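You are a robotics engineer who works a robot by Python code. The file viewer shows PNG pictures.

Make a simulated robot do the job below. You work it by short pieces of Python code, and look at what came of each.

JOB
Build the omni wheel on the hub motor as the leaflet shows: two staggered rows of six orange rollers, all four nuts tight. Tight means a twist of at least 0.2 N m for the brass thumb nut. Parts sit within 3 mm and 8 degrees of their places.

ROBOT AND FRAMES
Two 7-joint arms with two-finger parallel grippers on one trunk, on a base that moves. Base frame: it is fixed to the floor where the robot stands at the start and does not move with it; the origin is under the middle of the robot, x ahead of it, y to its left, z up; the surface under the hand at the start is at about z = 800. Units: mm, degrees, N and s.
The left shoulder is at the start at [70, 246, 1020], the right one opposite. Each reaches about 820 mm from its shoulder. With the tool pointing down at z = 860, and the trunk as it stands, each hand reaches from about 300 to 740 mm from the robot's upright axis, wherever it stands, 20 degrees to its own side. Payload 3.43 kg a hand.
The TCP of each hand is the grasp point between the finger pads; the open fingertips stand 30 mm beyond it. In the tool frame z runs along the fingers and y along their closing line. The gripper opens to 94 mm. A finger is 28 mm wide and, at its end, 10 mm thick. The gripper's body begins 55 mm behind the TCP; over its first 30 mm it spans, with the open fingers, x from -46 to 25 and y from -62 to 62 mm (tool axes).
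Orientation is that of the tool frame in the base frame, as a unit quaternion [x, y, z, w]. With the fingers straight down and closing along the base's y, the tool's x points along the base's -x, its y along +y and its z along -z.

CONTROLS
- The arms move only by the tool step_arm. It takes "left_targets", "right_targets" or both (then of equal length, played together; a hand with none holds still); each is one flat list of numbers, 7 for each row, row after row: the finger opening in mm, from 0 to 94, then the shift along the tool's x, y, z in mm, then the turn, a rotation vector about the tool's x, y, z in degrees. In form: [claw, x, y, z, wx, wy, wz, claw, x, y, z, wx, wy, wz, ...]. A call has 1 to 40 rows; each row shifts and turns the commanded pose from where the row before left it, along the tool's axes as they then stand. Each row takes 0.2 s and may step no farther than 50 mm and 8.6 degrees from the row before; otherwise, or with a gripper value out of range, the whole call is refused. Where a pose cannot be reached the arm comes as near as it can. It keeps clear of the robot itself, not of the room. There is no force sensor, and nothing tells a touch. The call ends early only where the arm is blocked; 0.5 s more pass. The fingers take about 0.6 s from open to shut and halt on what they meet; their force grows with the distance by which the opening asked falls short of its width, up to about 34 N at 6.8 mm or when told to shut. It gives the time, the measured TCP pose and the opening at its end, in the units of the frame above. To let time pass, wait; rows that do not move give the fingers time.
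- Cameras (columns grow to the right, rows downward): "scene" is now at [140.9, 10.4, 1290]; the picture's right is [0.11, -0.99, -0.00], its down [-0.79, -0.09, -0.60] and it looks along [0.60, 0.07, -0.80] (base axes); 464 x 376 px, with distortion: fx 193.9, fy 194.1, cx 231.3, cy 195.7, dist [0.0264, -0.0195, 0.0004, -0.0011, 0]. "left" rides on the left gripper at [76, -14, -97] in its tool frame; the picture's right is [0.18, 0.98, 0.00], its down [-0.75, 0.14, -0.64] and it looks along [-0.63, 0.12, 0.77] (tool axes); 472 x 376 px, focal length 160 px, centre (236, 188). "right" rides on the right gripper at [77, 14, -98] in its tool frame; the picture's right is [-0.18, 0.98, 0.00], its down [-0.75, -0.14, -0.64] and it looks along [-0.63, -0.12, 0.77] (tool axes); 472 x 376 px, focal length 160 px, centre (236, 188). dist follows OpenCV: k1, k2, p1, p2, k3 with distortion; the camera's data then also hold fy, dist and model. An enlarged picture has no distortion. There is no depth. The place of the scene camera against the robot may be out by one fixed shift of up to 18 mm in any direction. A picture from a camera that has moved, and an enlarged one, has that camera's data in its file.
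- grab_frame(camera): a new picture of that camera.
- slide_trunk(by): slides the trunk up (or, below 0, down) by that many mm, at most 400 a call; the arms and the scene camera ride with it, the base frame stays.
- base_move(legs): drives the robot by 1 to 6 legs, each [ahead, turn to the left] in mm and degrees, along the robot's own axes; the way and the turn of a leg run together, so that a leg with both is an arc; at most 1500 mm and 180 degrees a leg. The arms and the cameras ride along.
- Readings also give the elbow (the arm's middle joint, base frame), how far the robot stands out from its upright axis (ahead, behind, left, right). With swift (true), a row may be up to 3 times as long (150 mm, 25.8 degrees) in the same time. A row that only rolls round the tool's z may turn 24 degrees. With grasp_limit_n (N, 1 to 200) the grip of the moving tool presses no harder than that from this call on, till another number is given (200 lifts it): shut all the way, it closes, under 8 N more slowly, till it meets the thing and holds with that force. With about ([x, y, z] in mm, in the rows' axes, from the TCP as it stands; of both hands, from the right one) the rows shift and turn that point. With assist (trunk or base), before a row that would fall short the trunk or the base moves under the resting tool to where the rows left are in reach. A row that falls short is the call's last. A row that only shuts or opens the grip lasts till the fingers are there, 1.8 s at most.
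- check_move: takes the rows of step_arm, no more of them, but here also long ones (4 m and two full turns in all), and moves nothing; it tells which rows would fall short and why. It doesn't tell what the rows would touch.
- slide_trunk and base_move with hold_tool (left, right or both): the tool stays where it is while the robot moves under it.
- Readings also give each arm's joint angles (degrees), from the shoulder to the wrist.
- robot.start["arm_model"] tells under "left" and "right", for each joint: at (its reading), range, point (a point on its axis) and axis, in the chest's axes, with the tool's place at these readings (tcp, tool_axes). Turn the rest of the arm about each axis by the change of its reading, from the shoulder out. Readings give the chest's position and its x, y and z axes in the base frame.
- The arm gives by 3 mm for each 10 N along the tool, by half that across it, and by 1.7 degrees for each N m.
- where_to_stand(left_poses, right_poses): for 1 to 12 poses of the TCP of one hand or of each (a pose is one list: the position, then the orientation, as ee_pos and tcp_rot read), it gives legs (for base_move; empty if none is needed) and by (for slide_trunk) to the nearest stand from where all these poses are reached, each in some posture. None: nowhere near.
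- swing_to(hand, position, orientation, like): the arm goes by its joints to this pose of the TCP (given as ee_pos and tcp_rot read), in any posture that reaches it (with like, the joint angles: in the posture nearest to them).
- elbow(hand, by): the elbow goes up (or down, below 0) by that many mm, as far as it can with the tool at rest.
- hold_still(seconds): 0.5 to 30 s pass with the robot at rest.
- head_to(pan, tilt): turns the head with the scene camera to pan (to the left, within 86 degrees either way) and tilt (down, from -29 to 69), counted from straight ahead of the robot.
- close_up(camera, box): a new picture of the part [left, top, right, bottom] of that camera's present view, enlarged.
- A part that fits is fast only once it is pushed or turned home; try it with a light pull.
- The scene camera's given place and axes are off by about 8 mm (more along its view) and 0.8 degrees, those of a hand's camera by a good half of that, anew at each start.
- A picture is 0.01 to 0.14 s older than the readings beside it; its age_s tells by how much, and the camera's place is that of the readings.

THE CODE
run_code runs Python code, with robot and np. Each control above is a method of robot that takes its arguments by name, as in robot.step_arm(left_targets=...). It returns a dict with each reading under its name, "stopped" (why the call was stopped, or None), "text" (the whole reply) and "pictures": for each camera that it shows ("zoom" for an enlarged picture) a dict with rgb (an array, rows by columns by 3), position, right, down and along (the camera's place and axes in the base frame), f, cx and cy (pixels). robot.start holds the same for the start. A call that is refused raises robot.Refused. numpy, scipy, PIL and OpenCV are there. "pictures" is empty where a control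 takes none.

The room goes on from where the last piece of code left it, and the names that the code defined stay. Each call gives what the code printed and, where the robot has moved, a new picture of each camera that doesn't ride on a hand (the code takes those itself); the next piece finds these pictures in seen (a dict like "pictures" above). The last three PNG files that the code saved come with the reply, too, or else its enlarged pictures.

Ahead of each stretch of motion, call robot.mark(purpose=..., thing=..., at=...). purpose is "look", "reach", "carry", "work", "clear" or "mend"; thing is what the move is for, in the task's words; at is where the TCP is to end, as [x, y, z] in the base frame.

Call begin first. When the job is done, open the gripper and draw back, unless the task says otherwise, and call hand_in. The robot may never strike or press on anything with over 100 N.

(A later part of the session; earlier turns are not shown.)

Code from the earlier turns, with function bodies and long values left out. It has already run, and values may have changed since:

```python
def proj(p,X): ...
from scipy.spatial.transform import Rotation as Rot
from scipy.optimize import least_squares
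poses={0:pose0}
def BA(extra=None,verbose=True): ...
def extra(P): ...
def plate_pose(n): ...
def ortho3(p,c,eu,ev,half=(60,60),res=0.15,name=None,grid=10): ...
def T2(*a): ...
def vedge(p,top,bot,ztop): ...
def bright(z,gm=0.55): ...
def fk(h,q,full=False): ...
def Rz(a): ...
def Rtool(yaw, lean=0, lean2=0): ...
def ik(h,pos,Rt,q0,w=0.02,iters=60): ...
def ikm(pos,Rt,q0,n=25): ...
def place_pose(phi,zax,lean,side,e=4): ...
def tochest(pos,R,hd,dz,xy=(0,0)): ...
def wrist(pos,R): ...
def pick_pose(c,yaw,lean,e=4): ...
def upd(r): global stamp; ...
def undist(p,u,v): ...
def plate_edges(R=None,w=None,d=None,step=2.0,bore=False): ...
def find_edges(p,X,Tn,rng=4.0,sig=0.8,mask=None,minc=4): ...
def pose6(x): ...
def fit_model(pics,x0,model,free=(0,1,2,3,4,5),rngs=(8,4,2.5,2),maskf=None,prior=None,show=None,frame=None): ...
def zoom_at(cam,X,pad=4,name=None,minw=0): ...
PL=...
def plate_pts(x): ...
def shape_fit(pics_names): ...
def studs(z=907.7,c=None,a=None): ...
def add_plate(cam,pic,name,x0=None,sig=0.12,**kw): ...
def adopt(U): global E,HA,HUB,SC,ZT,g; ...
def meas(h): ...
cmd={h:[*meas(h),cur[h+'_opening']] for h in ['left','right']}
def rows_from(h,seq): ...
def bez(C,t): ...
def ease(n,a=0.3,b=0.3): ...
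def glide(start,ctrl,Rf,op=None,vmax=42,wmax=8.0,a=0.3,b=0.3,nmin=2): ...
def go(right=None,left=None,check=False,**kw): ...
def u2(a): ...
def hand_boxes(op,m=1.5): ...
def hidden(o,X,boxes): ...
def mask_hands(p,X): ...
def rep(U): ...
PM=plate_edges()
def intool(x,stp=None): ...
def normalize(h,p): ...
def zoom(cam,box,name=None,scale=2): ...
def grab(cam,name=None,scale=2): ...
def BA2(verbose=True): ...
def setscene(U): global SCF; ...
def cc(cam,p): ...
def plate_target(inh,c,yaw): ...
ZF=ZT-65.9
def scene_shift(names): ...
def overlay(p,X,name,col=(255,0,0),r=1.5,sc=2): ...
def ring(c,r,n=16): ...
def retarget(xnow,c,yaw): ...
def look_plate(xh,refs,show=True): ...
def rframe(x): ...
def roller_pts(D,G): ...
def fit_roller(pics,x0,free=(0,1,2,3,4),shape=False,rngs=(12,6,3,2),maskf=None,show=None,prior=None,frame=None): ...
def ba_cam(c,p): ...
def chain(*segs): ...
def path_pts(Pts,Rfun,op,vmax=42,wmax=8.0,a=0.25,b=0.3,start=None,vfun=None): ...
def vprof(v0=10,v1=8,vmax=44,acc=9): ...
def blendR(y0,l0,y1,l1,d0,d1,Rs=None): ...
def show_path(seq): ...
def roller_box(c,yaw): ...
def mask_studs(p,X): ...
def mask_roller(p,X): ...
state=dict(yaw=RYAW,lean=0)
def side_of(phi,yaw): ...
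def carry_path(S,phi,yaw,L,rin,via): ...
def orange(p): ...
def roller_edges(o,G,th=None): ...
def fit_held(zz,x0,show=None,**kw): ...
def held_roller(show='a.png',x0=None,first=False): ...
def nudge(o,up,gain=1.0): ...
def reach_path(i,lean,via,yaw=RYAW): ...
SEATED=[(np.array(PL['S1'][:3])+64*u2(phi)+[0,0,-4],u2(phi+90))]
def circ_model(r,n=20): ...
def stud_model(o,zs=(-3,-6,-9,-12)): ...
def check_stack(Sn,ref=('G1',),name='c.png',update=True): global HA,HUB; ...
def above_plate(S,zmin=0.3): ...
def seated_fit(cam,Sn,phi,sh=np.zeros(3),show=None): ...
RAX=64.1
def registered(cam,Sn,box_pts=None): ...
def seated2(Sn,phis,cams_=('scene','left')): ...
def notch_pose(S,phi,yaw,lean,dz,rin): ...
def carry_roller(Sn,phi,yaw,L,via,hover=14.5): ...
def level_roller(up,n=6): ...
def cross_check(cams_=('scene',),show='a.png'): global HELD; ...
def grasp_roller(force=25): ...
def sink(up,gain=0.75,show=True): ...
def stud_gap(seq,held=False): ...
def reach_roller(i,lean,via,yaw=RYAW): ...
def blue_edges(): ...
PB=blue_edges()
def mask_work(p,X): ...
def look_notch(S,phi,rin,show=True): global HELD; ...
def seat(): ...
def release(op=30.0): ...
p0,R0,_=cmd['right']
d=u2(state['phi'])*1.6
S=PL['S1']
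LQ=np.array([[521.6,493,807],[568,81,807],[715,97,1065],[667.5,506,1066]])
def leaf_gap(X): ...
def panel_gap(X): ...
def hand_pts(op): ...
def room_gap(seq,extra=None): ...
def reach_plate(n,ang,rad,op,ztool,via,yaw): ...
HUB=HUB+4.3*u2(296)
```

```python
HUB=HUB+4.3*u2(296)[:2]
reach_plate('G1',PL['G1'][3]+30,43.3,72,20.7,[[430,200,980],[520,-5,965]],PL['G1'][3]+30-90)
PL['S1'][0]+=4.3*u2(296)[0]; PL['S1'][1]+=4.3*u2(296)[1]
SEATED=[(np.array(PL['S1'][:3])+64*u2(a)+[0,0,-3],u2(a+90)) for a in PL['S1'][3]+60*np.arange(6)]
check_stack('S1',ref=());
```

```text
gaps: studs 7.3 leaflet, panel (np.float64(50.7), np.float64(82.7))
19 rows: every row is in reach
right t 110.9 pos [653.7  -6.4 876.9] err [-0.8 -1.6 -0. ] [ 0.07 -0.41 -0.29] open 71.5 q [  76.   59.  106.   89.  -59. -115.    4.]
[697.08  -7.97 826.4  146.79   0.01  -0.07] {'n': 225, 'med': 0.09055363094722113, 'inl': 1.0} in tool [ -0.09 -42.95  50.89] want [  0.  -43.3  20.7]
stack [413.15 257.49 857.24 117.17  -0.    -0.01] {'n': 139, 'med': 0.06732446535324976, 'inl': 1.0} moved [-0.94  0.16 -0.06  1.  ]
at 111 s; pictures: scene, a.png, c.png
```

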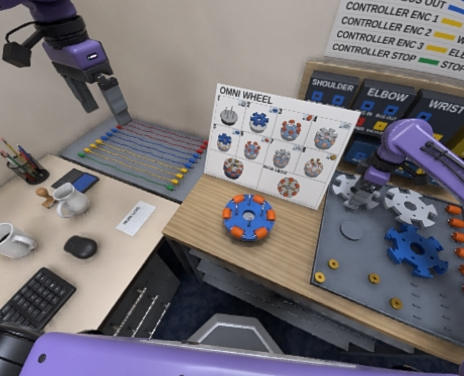

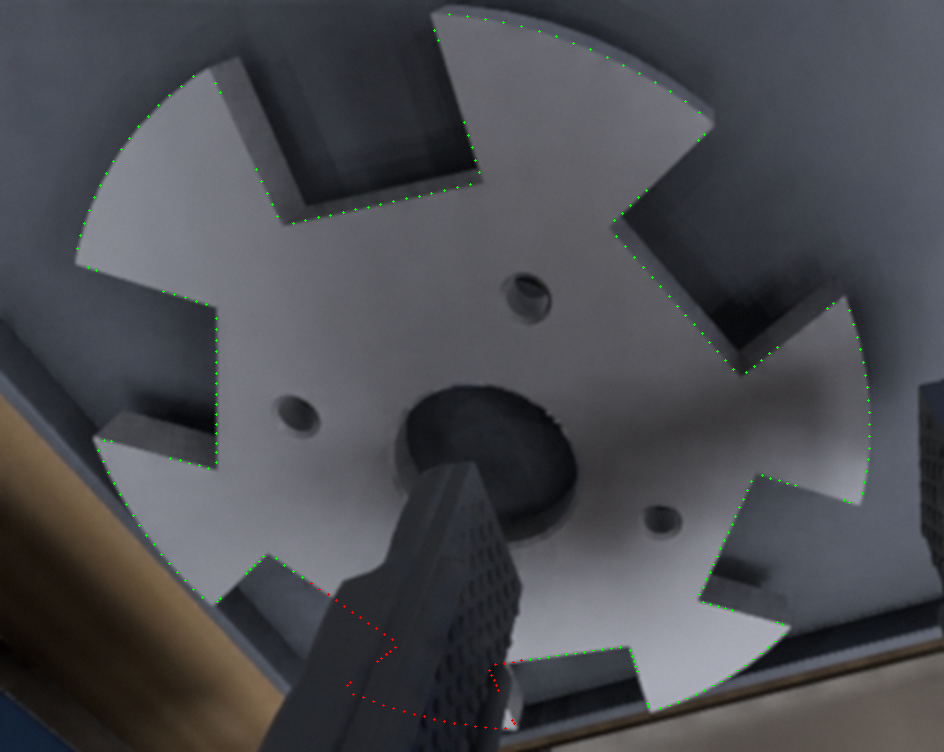

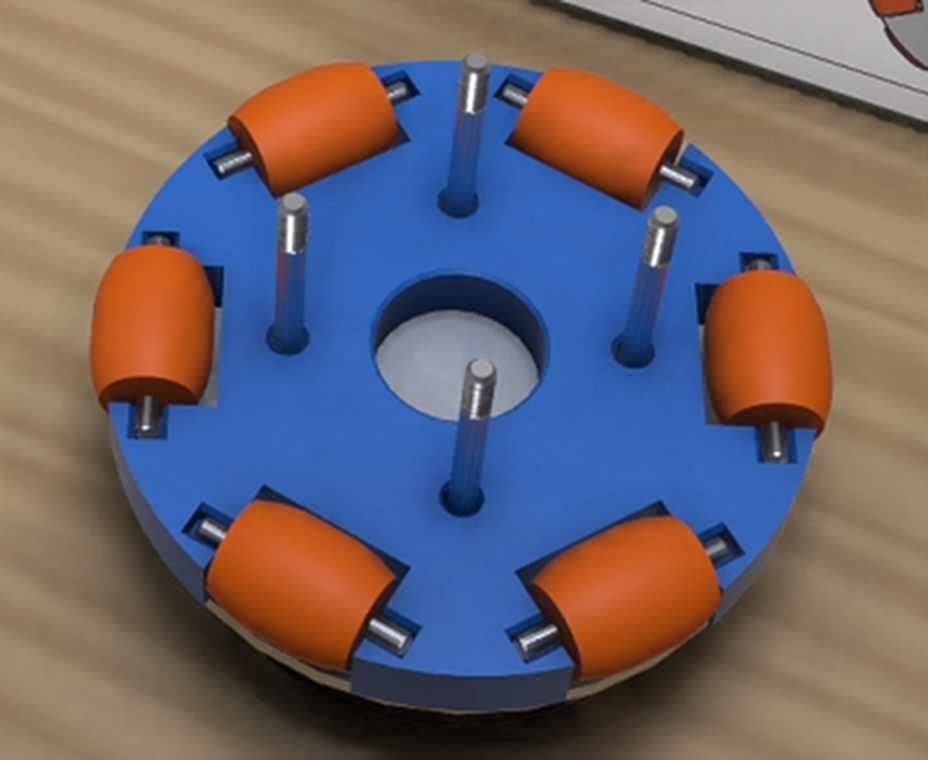

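```python
sh=scene_shift(['G2','B2'])
x,ps=check_stack('S1',ref=('B2',),name=None)
PL['S1']=[x[0],x[1],857.3,x[3],0,0]; HA=x[3]-90; HUB=x[:2].copy()
def reseat(Sn): 
    global SEATED
    SEATED=[(np.array(PL[Sn][:3])+64*u2(a)+[0,0,-3],u2(a+90)) for a in PL[Sn][3]+60*np.arange(6)]
reseat('S1')
seated2('S1',PL['S1'][3]+60*np.arange(6))
def fit_studs(pics,zs=(-2.5,-4,-5.5,-7,-8.5,-10,-11.5),show=None):
    x=np.array([*HUB,HA,2.9])
    def pts(p,x):
        X=[]
        for c in studs(ZT,x[:2],x[2]):
            d=c-p['position']; d[2]=0; d/=np.linalg.norm(d); n=np.array([-d[1],d[0],0])
            X+=[c+s*x[3]*n+[0,0,z] for z in zs for s in(-1,1)]
        return np.array(X)
    for rg in (4,2.5,2):
        F=[find_edges(p,pts(p,x),np.tile([0,0,1.],(8*len(zs),1)),rg,mask=mask_hands(p,pts(p,x))) for p in pics]
        s=least_squares(lambda y:np.concatenate([((proj(p,pts(p,y))-q)*n).sum(1)[ok] for p,(q,n,ok) in zip(pics,F)]+[[(y[3]-2.9)*30]]),x,loss='cauchy',f_scale=0.5); x=s.x
    if show:
        for p,nm in zip(pics,show): overlay(p,np.r_[pts(p,x),np.concatenate([ring(c,2.0,8) for c in studs(ZT,x[:2],x[2])])],nm,r=1)
    return x,dict(n=len(s.fun),med=np.median(np.abs(s.fun)).round(2))
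bx=np.r_[plate_pts(PL['S1']),studs(ZT)]
pics=[registered(c,'S1',bx)[0] for c in('scene','left')]
print(fit_studs(pics,show=('b.png','c.png')),PL['S1'])
def grasp_plate():
    p0,R0,_=cmd['right']; pa=p0+R0@(state['v']-state['want']); pn=state['pp']; p1=pn+(pa-pn)*0.7; print('aim',(pa-pn).round(1))
    seq=[(p0+(p1-p0)*[s**0.5,s**0.5,s],R0,state['op']) for s in (0.25,0.6,0.87,1)]+[(p1,R0,0)]
    go(seq,grasp_limit_n=200)
    x=PL[state['plate']]; z=zoom_at('right',plate_pts(x)); xf,info=fit_model([cc('right',z)],x,PM,maskf=mask_hands,rngs=(10,5,3,2),show='a.png'); state['inh']=intool(xf); print(xf.round(2),info,state['inh'][0].round(2),state['inh'][1][2,:2])
grasp_plate()
```

```text
G2 [ 0.787  0.443 -0.379] {'n': 220, 'med': 0.07292153210505503, 'inl': 1.0}
B2 [ 1.071  0.233 -0.543] {'n': 268, 'med': 0.0740197032793492, 'inl': 0.9701492537313433}
B2 [ 1.074  0.231 -0.547] {'n': 267, 'med': 0.07509879949075256, 'inl': 0.9737827715355806}
stack [414.23 257.72 856.68 117.18  -0.01  -0.01] {'n': 136, 'med': 0.06860672155562453, 'inl': 1.0} moved [ 0.14  0.39 -0.62  1.01]
phi 117 radial 64.23 along -1.10 up -2.90 yaw -0.4 pitch 0.2 {'n': 103, 'med': 0.154}
phi 177 radial 63.45 along 0.38 up -2.88 yaw 0.1 pitch -0.2 {'n': 109, 'med': 0.216}
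phi 237 radial 63.60 along -0.21 up -2.71 yaw 0.1 pitch -0.3 {'n': 98, 'med': 0.191}
phi 297 radial 64.48 along 0.45 up -2.94 yaw -0.0 pitch -0.1 {'n': 97, 'med': 0.174}
phi 357 radial 64.45 along 0.94 up -3.07 yaw -0.2 pitch 0.2 {'n': 100, 'med': 0.184}
phi 417 radial 64.23 along -0.13 up -2.90 yaw -0.2 pitch 0.4 {'n': 106, 'med': 0.153}
(array([414.026, 257.482,  27.089,   2.894]), {'n': 111, 'med': np.float64(0.15)}) [np.float64(414.2261557090369), np.float64(257.7225578148727), 857.3, np.float64(117.17884152527938), 0, 0]
aim [-0.3  0.1 -0.2]
right t 113.0 pos [654.   -2.4 847.7] err [-0.3  2.3  0.9] [-0.01 -0.49 -0.29] open 60.9 q [  74.   58.  105.   88.  -63. -110.    2.]
[698.02  -5.06 826.51 148.29   0.06  -0.12] {'n': 203, 'med': 0.08552770322743458, 'inl': 1.0} [  0.02 -43.78  22.01] [-0.004 -0.001]
at 113 s; pictures: scene, b.png, c.png, a.png
```

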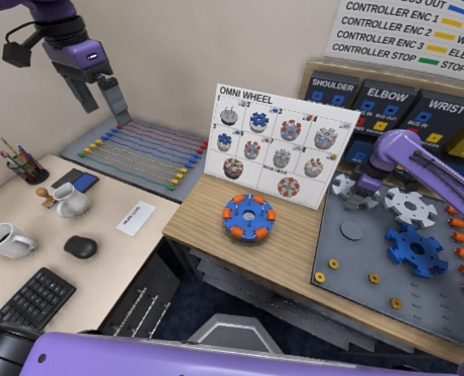

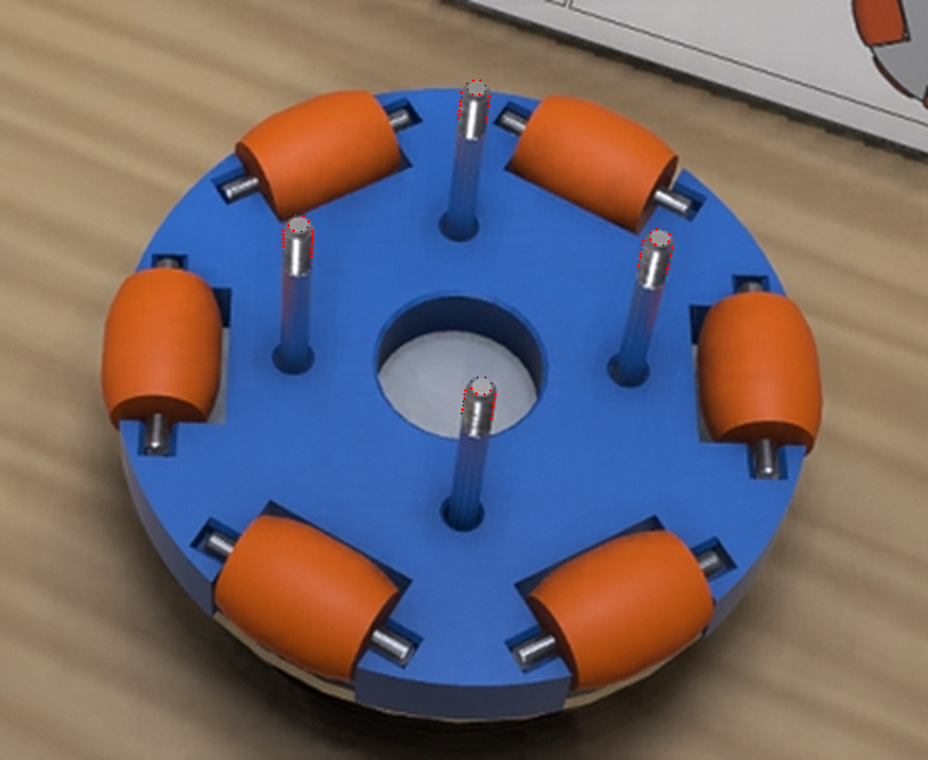

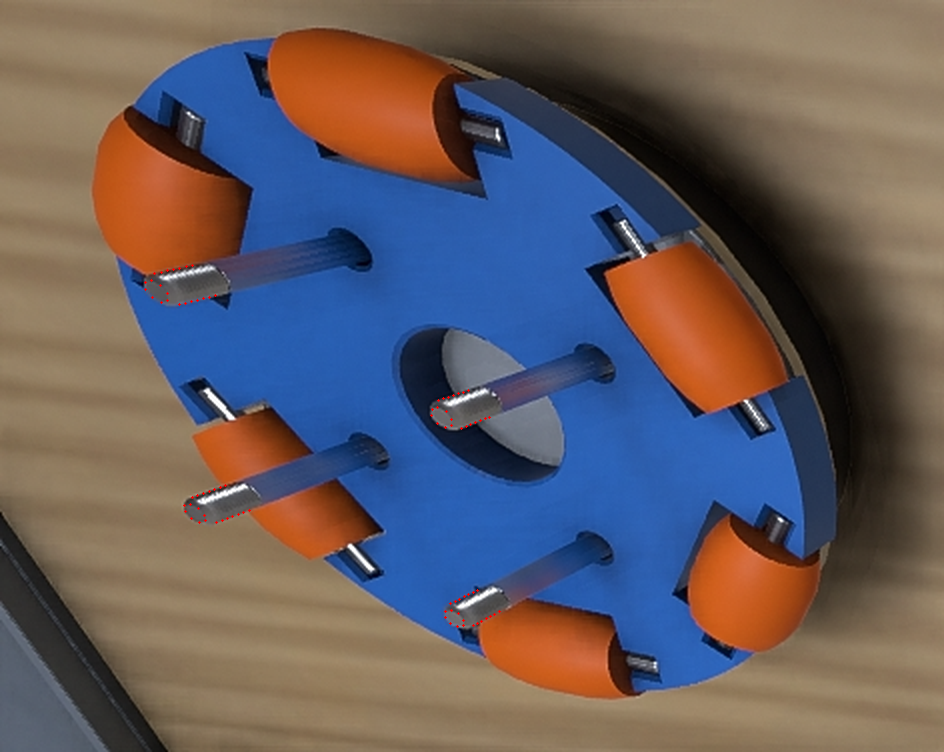

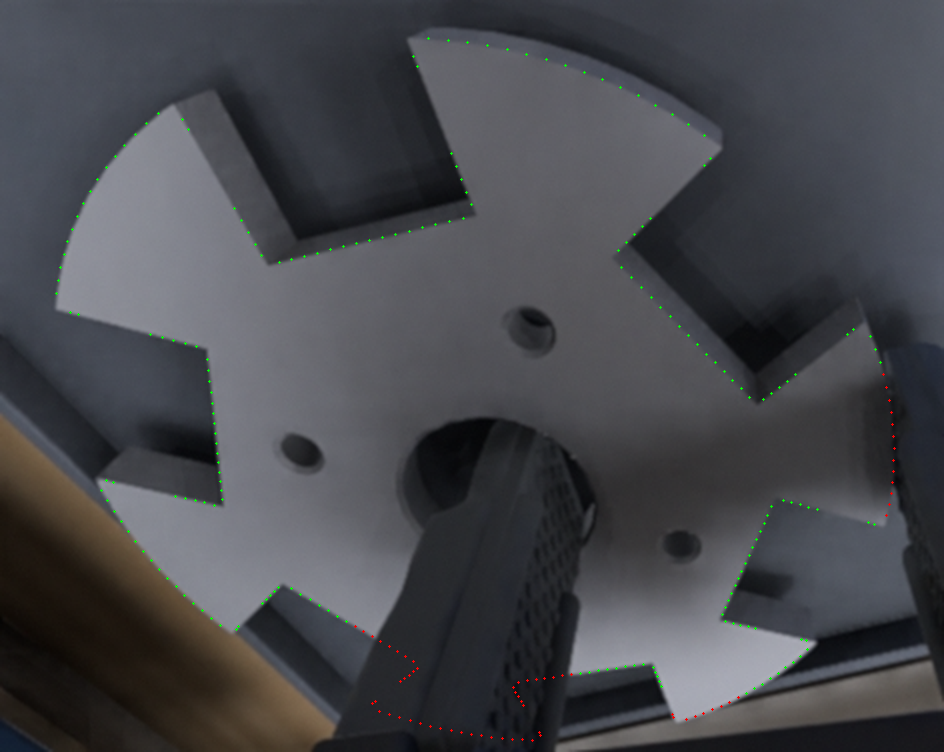

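```python
HUB=np.array([414.03,257.48]); HA=27.09
def carry_plate(yawp,th,via,thing,gap=9):
    inh=state['inh']; pt,Rt=plate_target(inh,[*HUB,ZT+gap+th],yawp); p0,R0,_=cmd['right']
    y1=np.degrees(np.arctan2(Rt[1,1],Rt[0,1]))-90; y1=state['yaw']+(y1-state['yaw']+180)%360-180
    f0=blendR(state['yaw'],0,y1,0,30,40); w=Rot.from_matrix(Rtool(y1).T@Rt).as_rotvec(); f=lambda s,L:f0(s,L)@Rot.from_rotvec(w*s).as_matrix()
    seq=path_pts([p0+[0,-1,18],p0+[-3,-3,75]]+via(pt)+[pt+[0,0,12],pt],f,0,vfun=vprof(v0=8,v1=3,acc=7,vmax=38))
    rim=np.array([inh[0]+inh[1]@(74.5*u2(a)+[0,0,z]) for a in range(0,360,20) for z in(0,-th)])
    gp=room_gap(seq,rim); low=99
    for p_,R_,_ in seq:
        c=p_+R_@inh[0]
        if np.linalg.norm(c[:2]-HUB)<125: low=min(low,c[2]-th-ZT)
    print('gaps: leaflet, panel',gp,'over the studs',round(low,1),'tool yaw',round(y1,1))
    r=go(seq,check=True)
    if 'every row is in reach' not in r['text'] or min(gp)<8 or low<gap-1: show_path(seq); raise RuntimeError('reach')
    robot.mark(purpose='carry',thing=thing,at=list(map(float,pt-[0,0,50])))
    go(seq); state.update(yaw=y1,th=th,yawp=yawp)
def under(xh,th):
    """mask: points of the stack hidden by the held plate at xh"""
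    def m(p,X):
        o=p['position']; ok=mask_work(p,X); t,R=pose6(xh)
        for z in (xh[2],xh[2]-th/2,xh[2]-th):
            Q=(o+(X-o)*((z-o[2])/(X[:,2]-o[2]))[:,None]-t)@R
            r=np.hypot(Q[:,0],Q[:,1]); a=np.radians((np.degrees(np.arctan2(Q[:,1],Q[:,0]))+30)%60-30)
            innotch=(r*np.cos(a)>52)&(np.abs(r*np.sin(a))<15)
            ok&=(r>76.5)|innotch
        return ok
    return m
def look_held(zc,Sn,show=True):
    """held plate against the stack's top plate Sn, in each camera; returns its pose in the frame in which Sn is at PL[Sn]"""
    S=PL[Sn]; th=state['th']; xh=[*HUB,zc,state['yawp'],0,0]; out={}
    for cam,nm in (('right','a.png'),('scene','b.png'),('left','c.png')):
        z=zoom_at(cam,np.r_[plate_pts(xh),plate_pts(S)],pad=3); p=cc(cam,z)
        xp,ip=fit_model([p],xh,PM,maskf=mask_studs,rngs=(10,6,3,2),show=nm if show else None)
        if cam=='right': ih=intool(xp); print('in tool',ih[0].round(2),ih[1][2,:2].round(3),'was',state['inh'][0].round(2))
        x0=np.array(S,float); x0[:2]+=0
        xs,is_=fit_model([p],x0,PB if Sn in('S1','S3') else PM,maskf=under(xp,th),rngs=(6,4,2.5,2),prior=[3,3,1,.03,.01,.01])
        rel=xp.copy(); rel[:4]+=np.array(S[:4])-xs[:4]; rel[4:]-=xs[4:]
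        print(cam,'held',xp.round(2),ip['n'],round(ip['med'],2),'| stack',xs.round(2),is_['n'],round(is_['med'],2),'| off',(rel[:4]-[*HUB,zc,state['yawp']]).round(2))
        out[cam]=(rel,ip,is_,xp)
    return out
carry_plate(HA+90,10.5,lambda pt:[[520,-30,955],[430,120,975],pt+[2,-14,38]],'grey plate')
o=look_held(ZT+19.5,'S1')
```

```text
gaps: leaflet, panel (np.float64(28.9), np.float64(24.2)) over the studs 9.0 tool yaw 55.4
20 rows: every row is in reach
right t 117.5 pos [378.5 283.7 950.3] err [0.6 1.3 0.6] [ 0.37 -0.15 -0.46] open 60.9 q [  97.   16.   92.  101.  -45. -114.   91.]
in tool [ -0.16 -43.85  22.14] [-0.004 -0.001] was [  0.02 -43.78  22.01]
right held [414.68 259.1  928.02 116.66   0.3   -0.1 ] 193 0.16 | stack [412.85 257.09 857.46 117.16   0.    -0.  ] 83 0.18 | off [ 2.02  2.25 -0.04 -0.41]
scene held [414.11 258.27 930.18 116.2   -2.7   -1.67] 9 0.01 | stack [412.92 257.1  855.8  117.16   0.    -0.  ] 95 0.1 | off [ 1.38  1.41  3.78 -0.87]
left held [413.53 257.85 927.69 116.81   0.23   0.03] 127 0.06 | stack [411.71 255.43 856.82 114.71  -0.     0.  ] 89 0.13 | off [2.01 2.67 0.28 2.18]
at 117 s; pictures: scene, a.png, b.png, c.png
```

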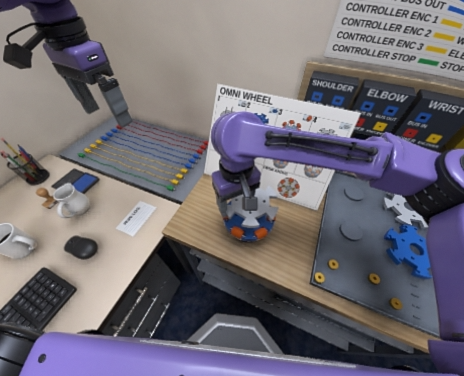

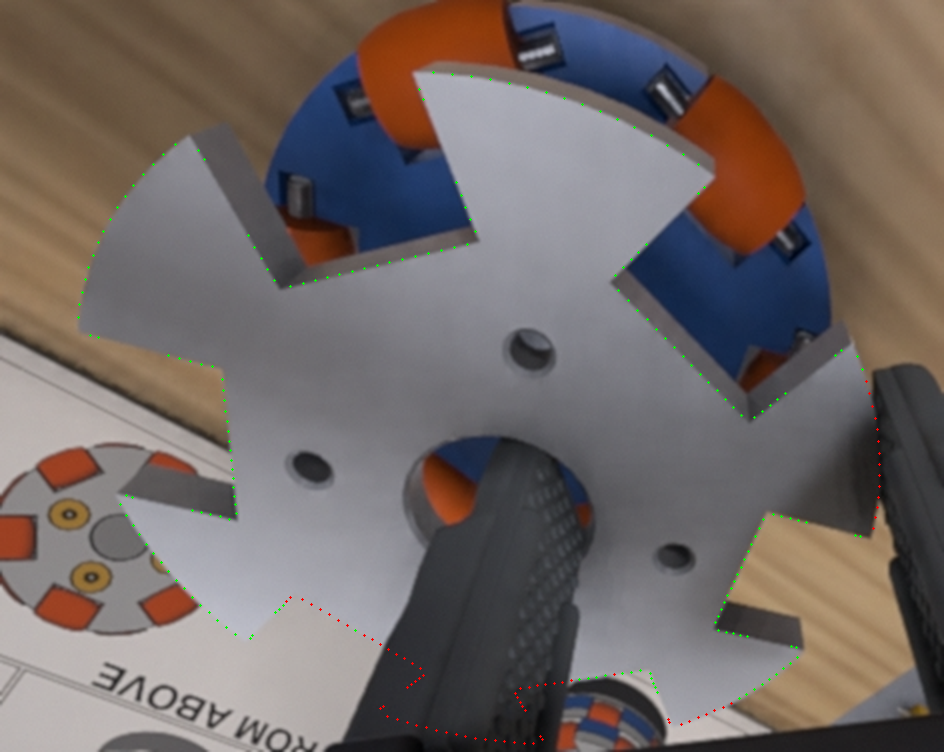

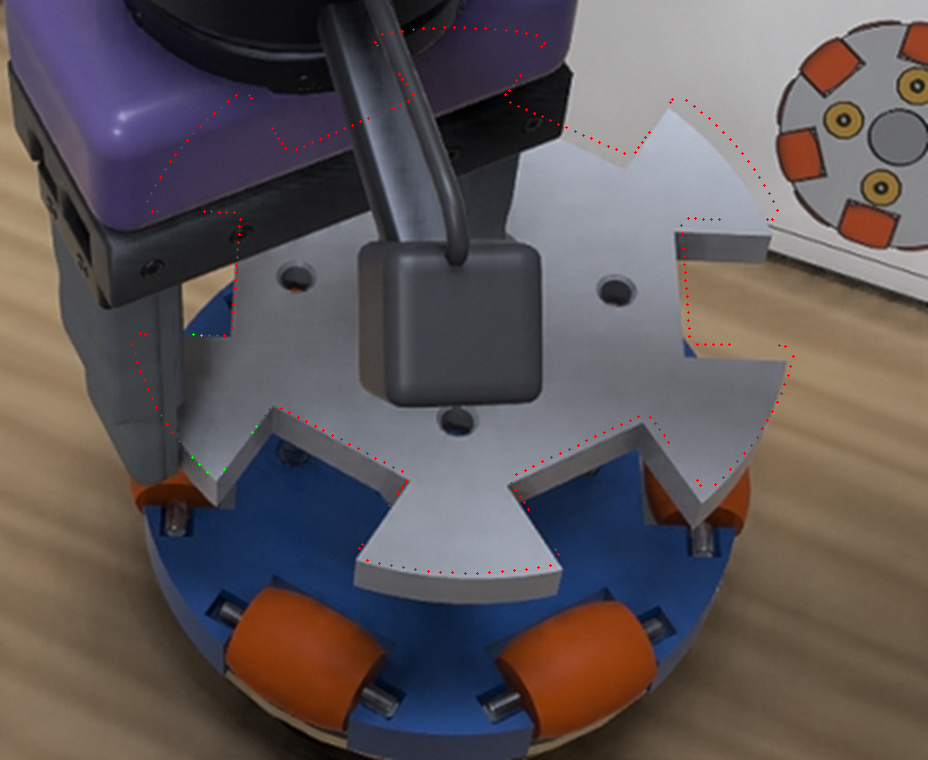

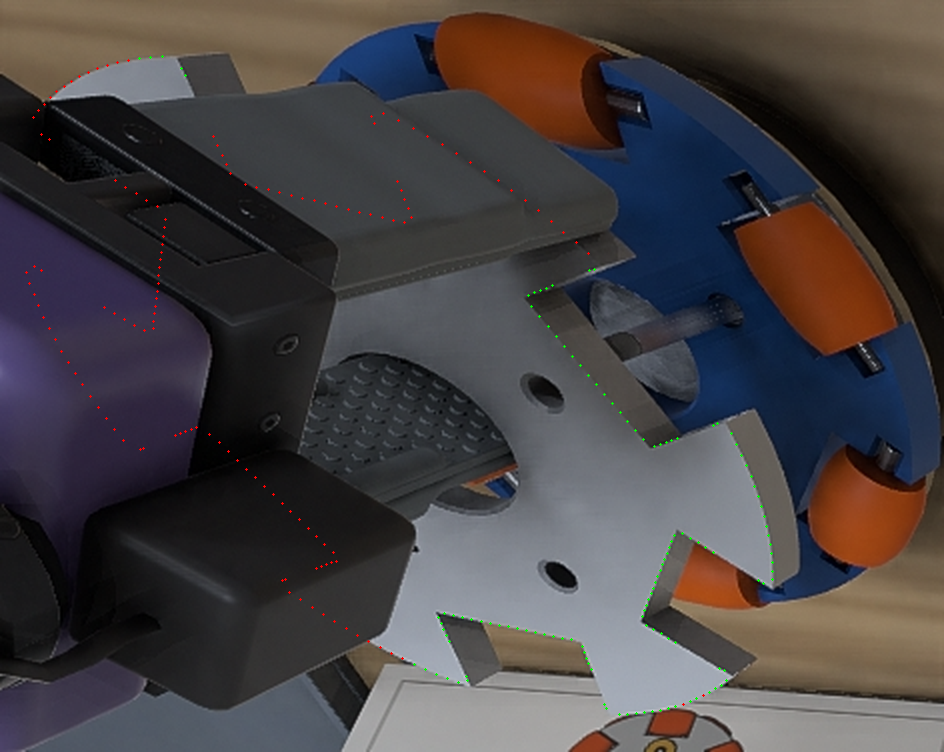

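```python
def mask_hands(p,X):
    ok=np.ones(len(X),bool)
    for h in ['left','right']:
        t,R,op=poses[p['stamp']][h]; B=hand_boxes(op)[:-1]; o=R.T@(p['position']-t)
        B+=[(np.array([-28,-53,-76]),np.array([26,53,-53])),(np.array([-46,-56,-120]),np.array([26,56,-70])),(np.array([-42,-42,-230]),np.array([42,42,-100]))]
        if np.linalg.norm(o)>200: B+=[(np.array([66,-5,-132]),np.array([112,35,-84])),(np.array([20,2,-140]),np.array([90,24,-108]))]
        ok&=~hidden(o,(X-t)@R,B)
    return ok
o=look_held(ZT+19.5,'S1')
```

```text
in tool [ -0.16 -43.85  22.14] [-0.004 -0.001] was [  0.02 -43.78  22.01]
right held [414.67 259.1  928.03 116.66   0.3   -0.1 ] 193 0.16 | stack [412.86 257.08 857.42 117.16   0.    -0.  ] 83 0.19 | off [ 2.01  2.26  0.01 -0.41]
scene held [414.7  259.1  926.32 116.78   0.29  -0.06] 117 0.08 | stack [412.92 257.11 855.81 117.17   0.    -0.  ] 103 0.1 | off [ 1.98  2.24 -0.08 -0.3 ]
left held [413.55 257.82 927.66 116.82   0.23   0.02] 138 0.07 | stack [411.71 255.44 856.88 117.18  -0.     0.  ] 107 0.11 | off [ 2.04  2.63  0.18 -0.27]
at 117 s; pictures: a.png, b.png, c.png
```

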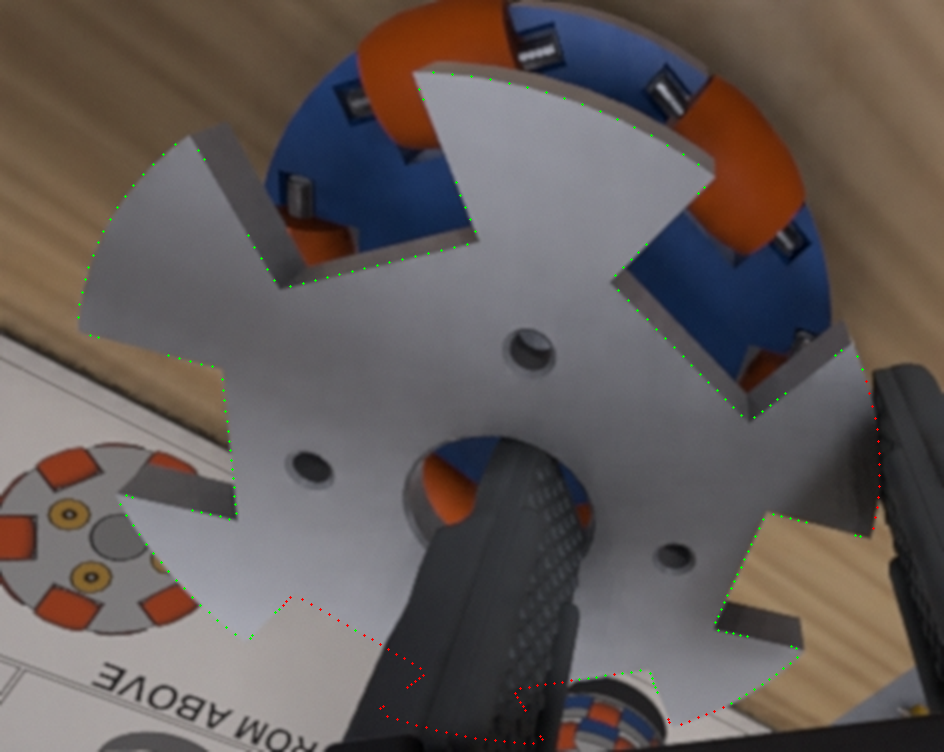

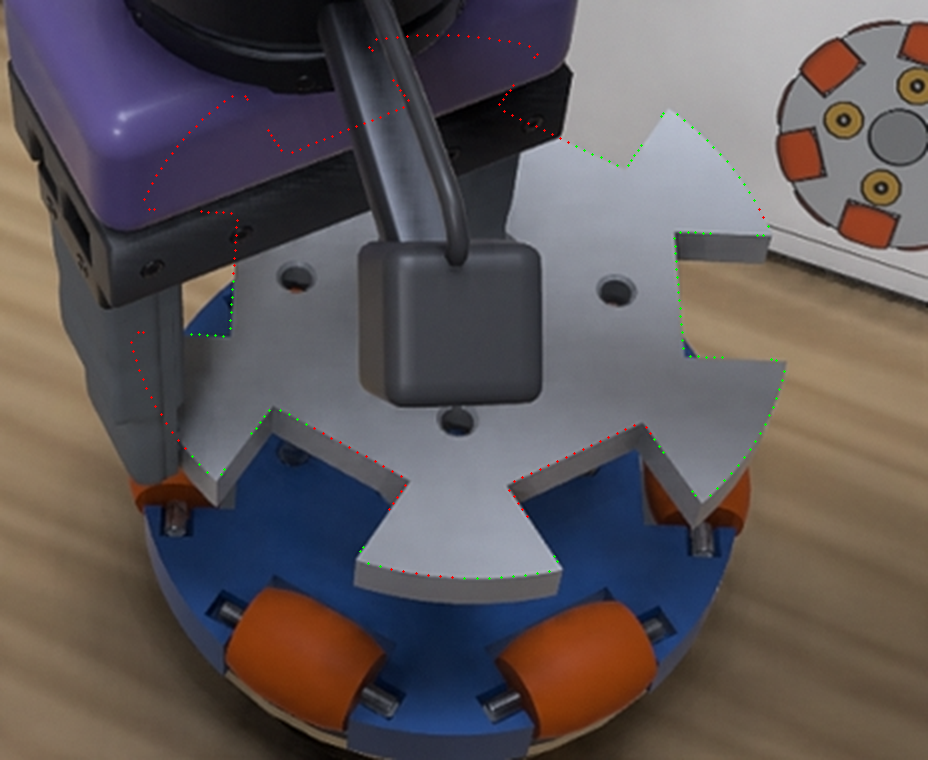

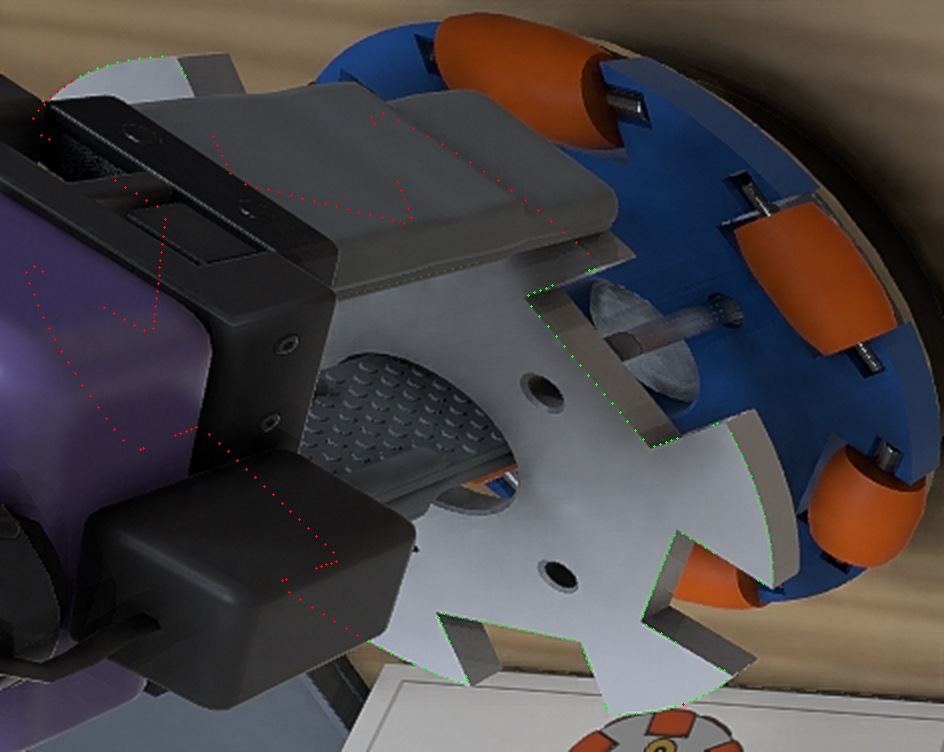

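```python
def shift_frame(d):
    global HUB
    HUB=HUB+d[:2]
    for n in PL:
        if n[0]=='S': PL[n][0]+=d[0]; PL[n][1]+=d[1]
    for i,(c,a) in enumerate(SEATED): SEATED[i]=(c+[d[0],d[1],0],a)
def est(o):
    L=[v[0] for v in o.values() if v[1]['n']>70 and v[1]['med']<0.25 and v[2]['n']>40 and v[2]['med']<0.3]; return np.median(L,0)
def move_plate(xn,zc,gain=0.9,vmax=10):
    xn=np.array(xn,float); tgt=np.array([*HUB,zc,state['yawp'],0,0]); xx=tgt+(xn-tgt)*[gain,gain,1,gain,0.6,0.6]
    p1,R1=retarget(xx,[*HUB,zc],state['yawp']); p0=cmd['right'][0]; dz=p1[2]-p0[2]; n=max(2,int(np.ceil(abs(dz)/vmax*1.35)))
    go([(np.r_[p1[:2],p0[2]+dz*s],R1,0) for s in ease(n,0.3,0.5)])
xn=est(o); d=np.array([-1.35,-0.63]); shift_frame(d); xn[:2]+=d
move_plate(xn,ZT+10.5+2.2)
o=look_held(ZT+12.7,'S1',show=False)
```

```text
right t 118.3 pos [374.6 282.4 943.5] err [-1.4  2.1  0.7] [ 0.18 -0.24  0.04] open 60.9 q [  97.   17.   92.  102.  -46. -113.   91.]
in tool [ -0.17 -43.86  22.13] [-0.005 -0.001] was [  0.02 -43.78  22.01]
right held [411.16 257.67 921.2  117.34  -0.03  -0.16] 195 0.16 | stack [412.25 257.59 856.9  117.18   0.     0.  ] 67 0.13 | off [-0.9   0.32  0.5   0.24]
scene held [411.57 256.97 920.46 117.29  -0.17  -0.03] 111 0.07 | stack [412.75 256.96 856.51 117.1    0.     0.  ] 90 0.1 | off [-0.98  0.26  0.15  0.28]
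left held [410.88 256.04 921.44 117.38  -0.13  -0.13] 134 0.07 | stack [412.04 255.6  856.97 117.19  -0.     0.  ] 89 0.11 | off [-0.96  0.69  0.67  0.28]
at 118 s; pictures: scene, 496_zoom.png, 498_zoom.png, 500_zoom.png
```

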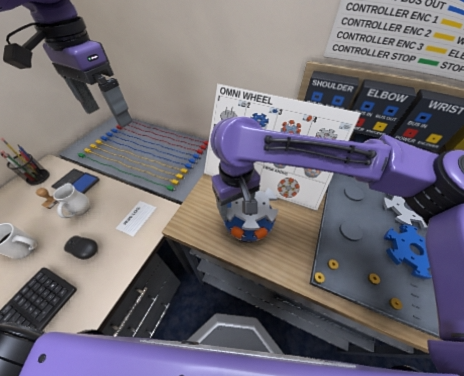

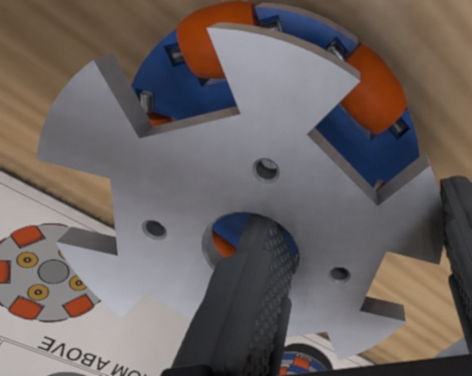

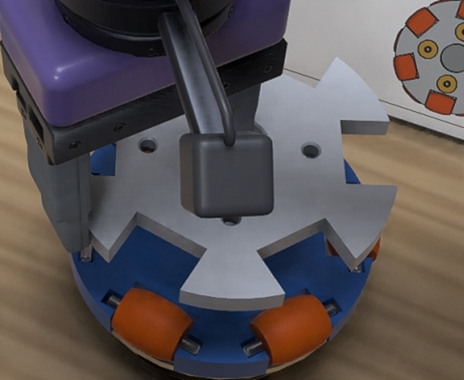

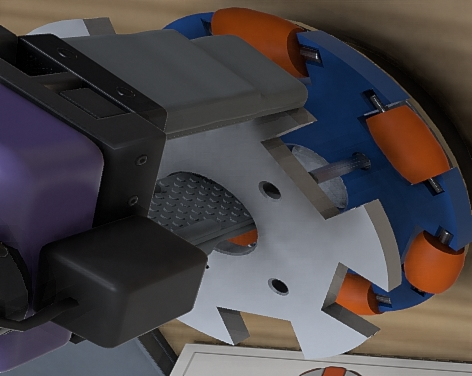

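```python
move_plate(est(o),ZT-1,gain=0.6,vmax=5)
o=look_held(ZT-1,'S1')
```

```text
right t 119.6 pos [376.7 281.4 929.2] err [-0.   1.2  0.5] [ 0.05 -0.22 -0.05] open 60.9 q [  95.   17.   91.  102.  -48. -112.   91.]
in tool [ -0.17 -43.83  22.06] [-0.005 -0.001] was [  0.02 -43.78  22.01]
right held [412.91 257.11 907.1  117.14  -0.07  -0.06] 197 0.12 | stack [412.59 257.23 857.51 117.18  -0.     0.  ] 51 0.1 | off [ 0.52  0.12 -0.5   0.05]
scene held [413.2  257.07 906.72 117.17  -0.03  -0.12] 106 0.08 | stack [412.89 257.24 857.14 117.17   0.    -0.  ] 80 0.14 | off [ 0.51  0.07 -0.51  0.1 ]
left held [412.35 255.74 906.94 117.18  -0.14  -0.07] 134 0.05 | stack [412.04 255.54 856.97 117.2   -0.     0.  ] 92 0.09 | off [ 0.5   0.45 -0.13  0.07]
at 120 s; pictures: scene, a.png, b.png, c.png
```

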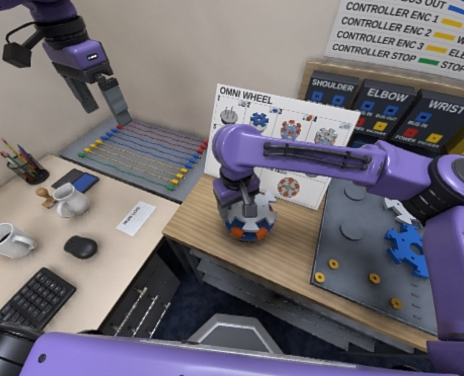

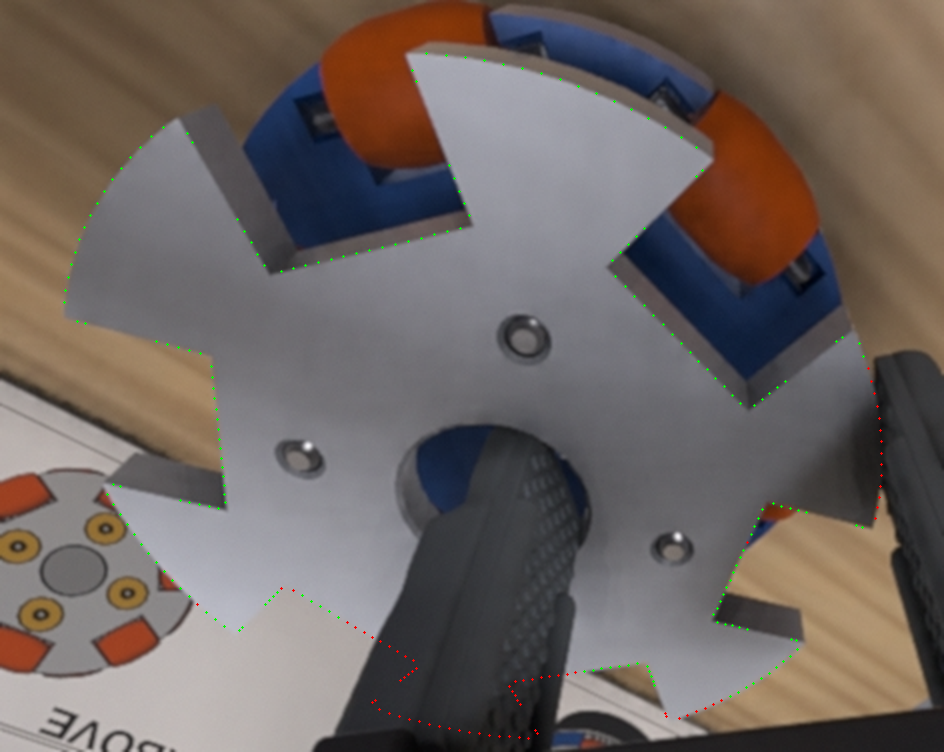

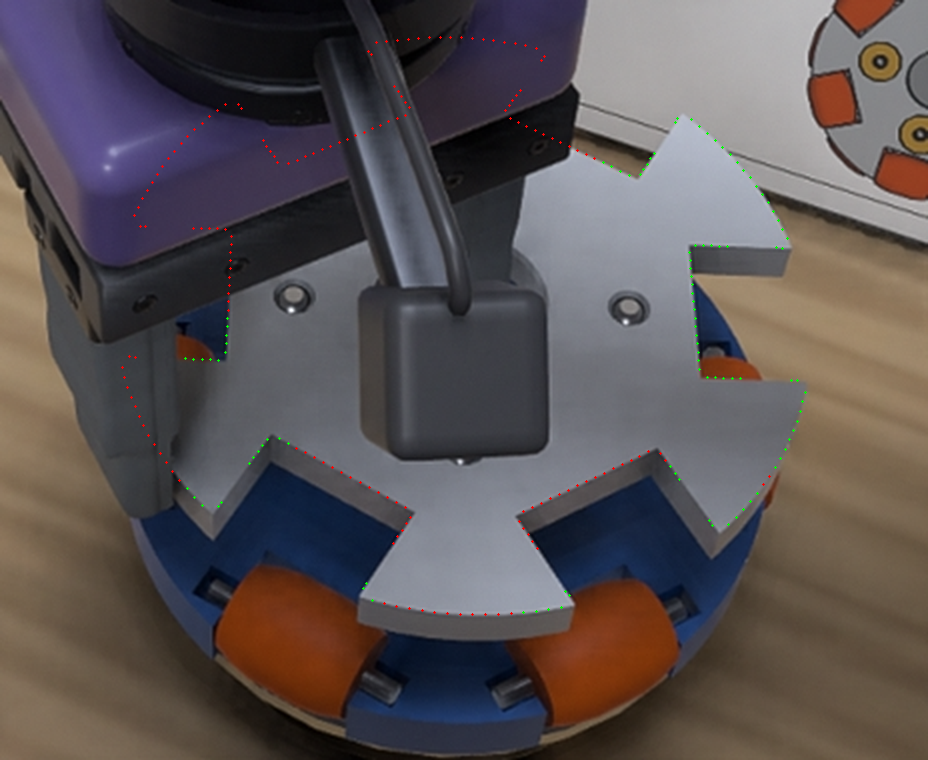

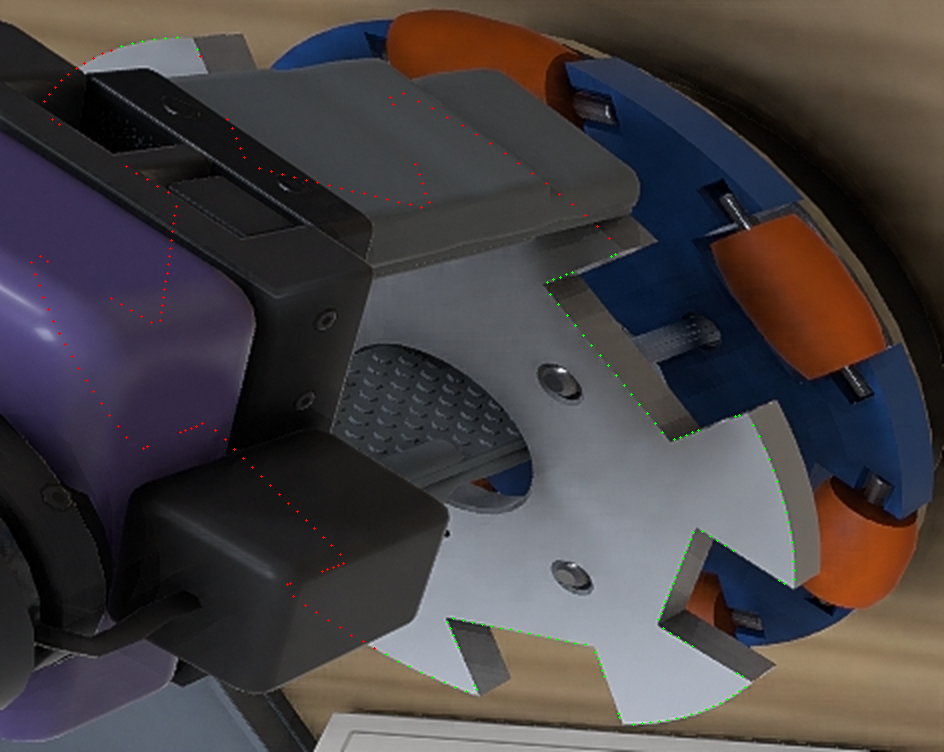

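```python
move_plate(est(o),867.6,gain=0.6,vmax=10)
def look_down(zc,show=True):
    xh=[*HUB,zc,state['yawp'],0,0]; out={}
    for cam,nm in (('right','a.png'),('scene','b.png'),('left','c.png')):
        z=zoom_at(cam,np.r_[plate_pts(xh),plate_pts([*HUB,ZF-5,0,0,0]),studs(ZT)],pad=3); p=cc(cam,z)
        xp,ip=fit_model([p],xh,PM,maskf=mask_studs,rngs=(8,5,3,2),show=nm if show else None); out[cam]=xp
        if cam=='right': ih=intool(xp); print('in tool',ih[0].round(2),ih[1][2,:2].round(3),'was',state['inh'][0].round(2))
        print(cam,xp.round(2),ip['n'],round(ip['med'],2))
    return out
o=look_down(867.8)
```

```text
right t 121.1 pos [376.1 282.1 889.4] err [-0.3  2.  -0.1] [ 0.01 -0.26 -0.01] open 60.9 q [  91.   17.   90.  102.  -54. -109.   89.]
in tool [ -0.15 -43.83  22.02] [-0.004 -0.   ] was [  0.02 -43.78  22.01]
right [412.4  257.6  868.14 117.17  -0.07  -0.16] 191 0.16
scene [413.05 257.07 872.03 117.09  -0.3    0.1 ] 92 0.06
left [412.22 255.87 868.48 117.18  -0.14  -0.09] 114 0.05
at 121 s; pictures: scene, a.png, b.png, c.png
```

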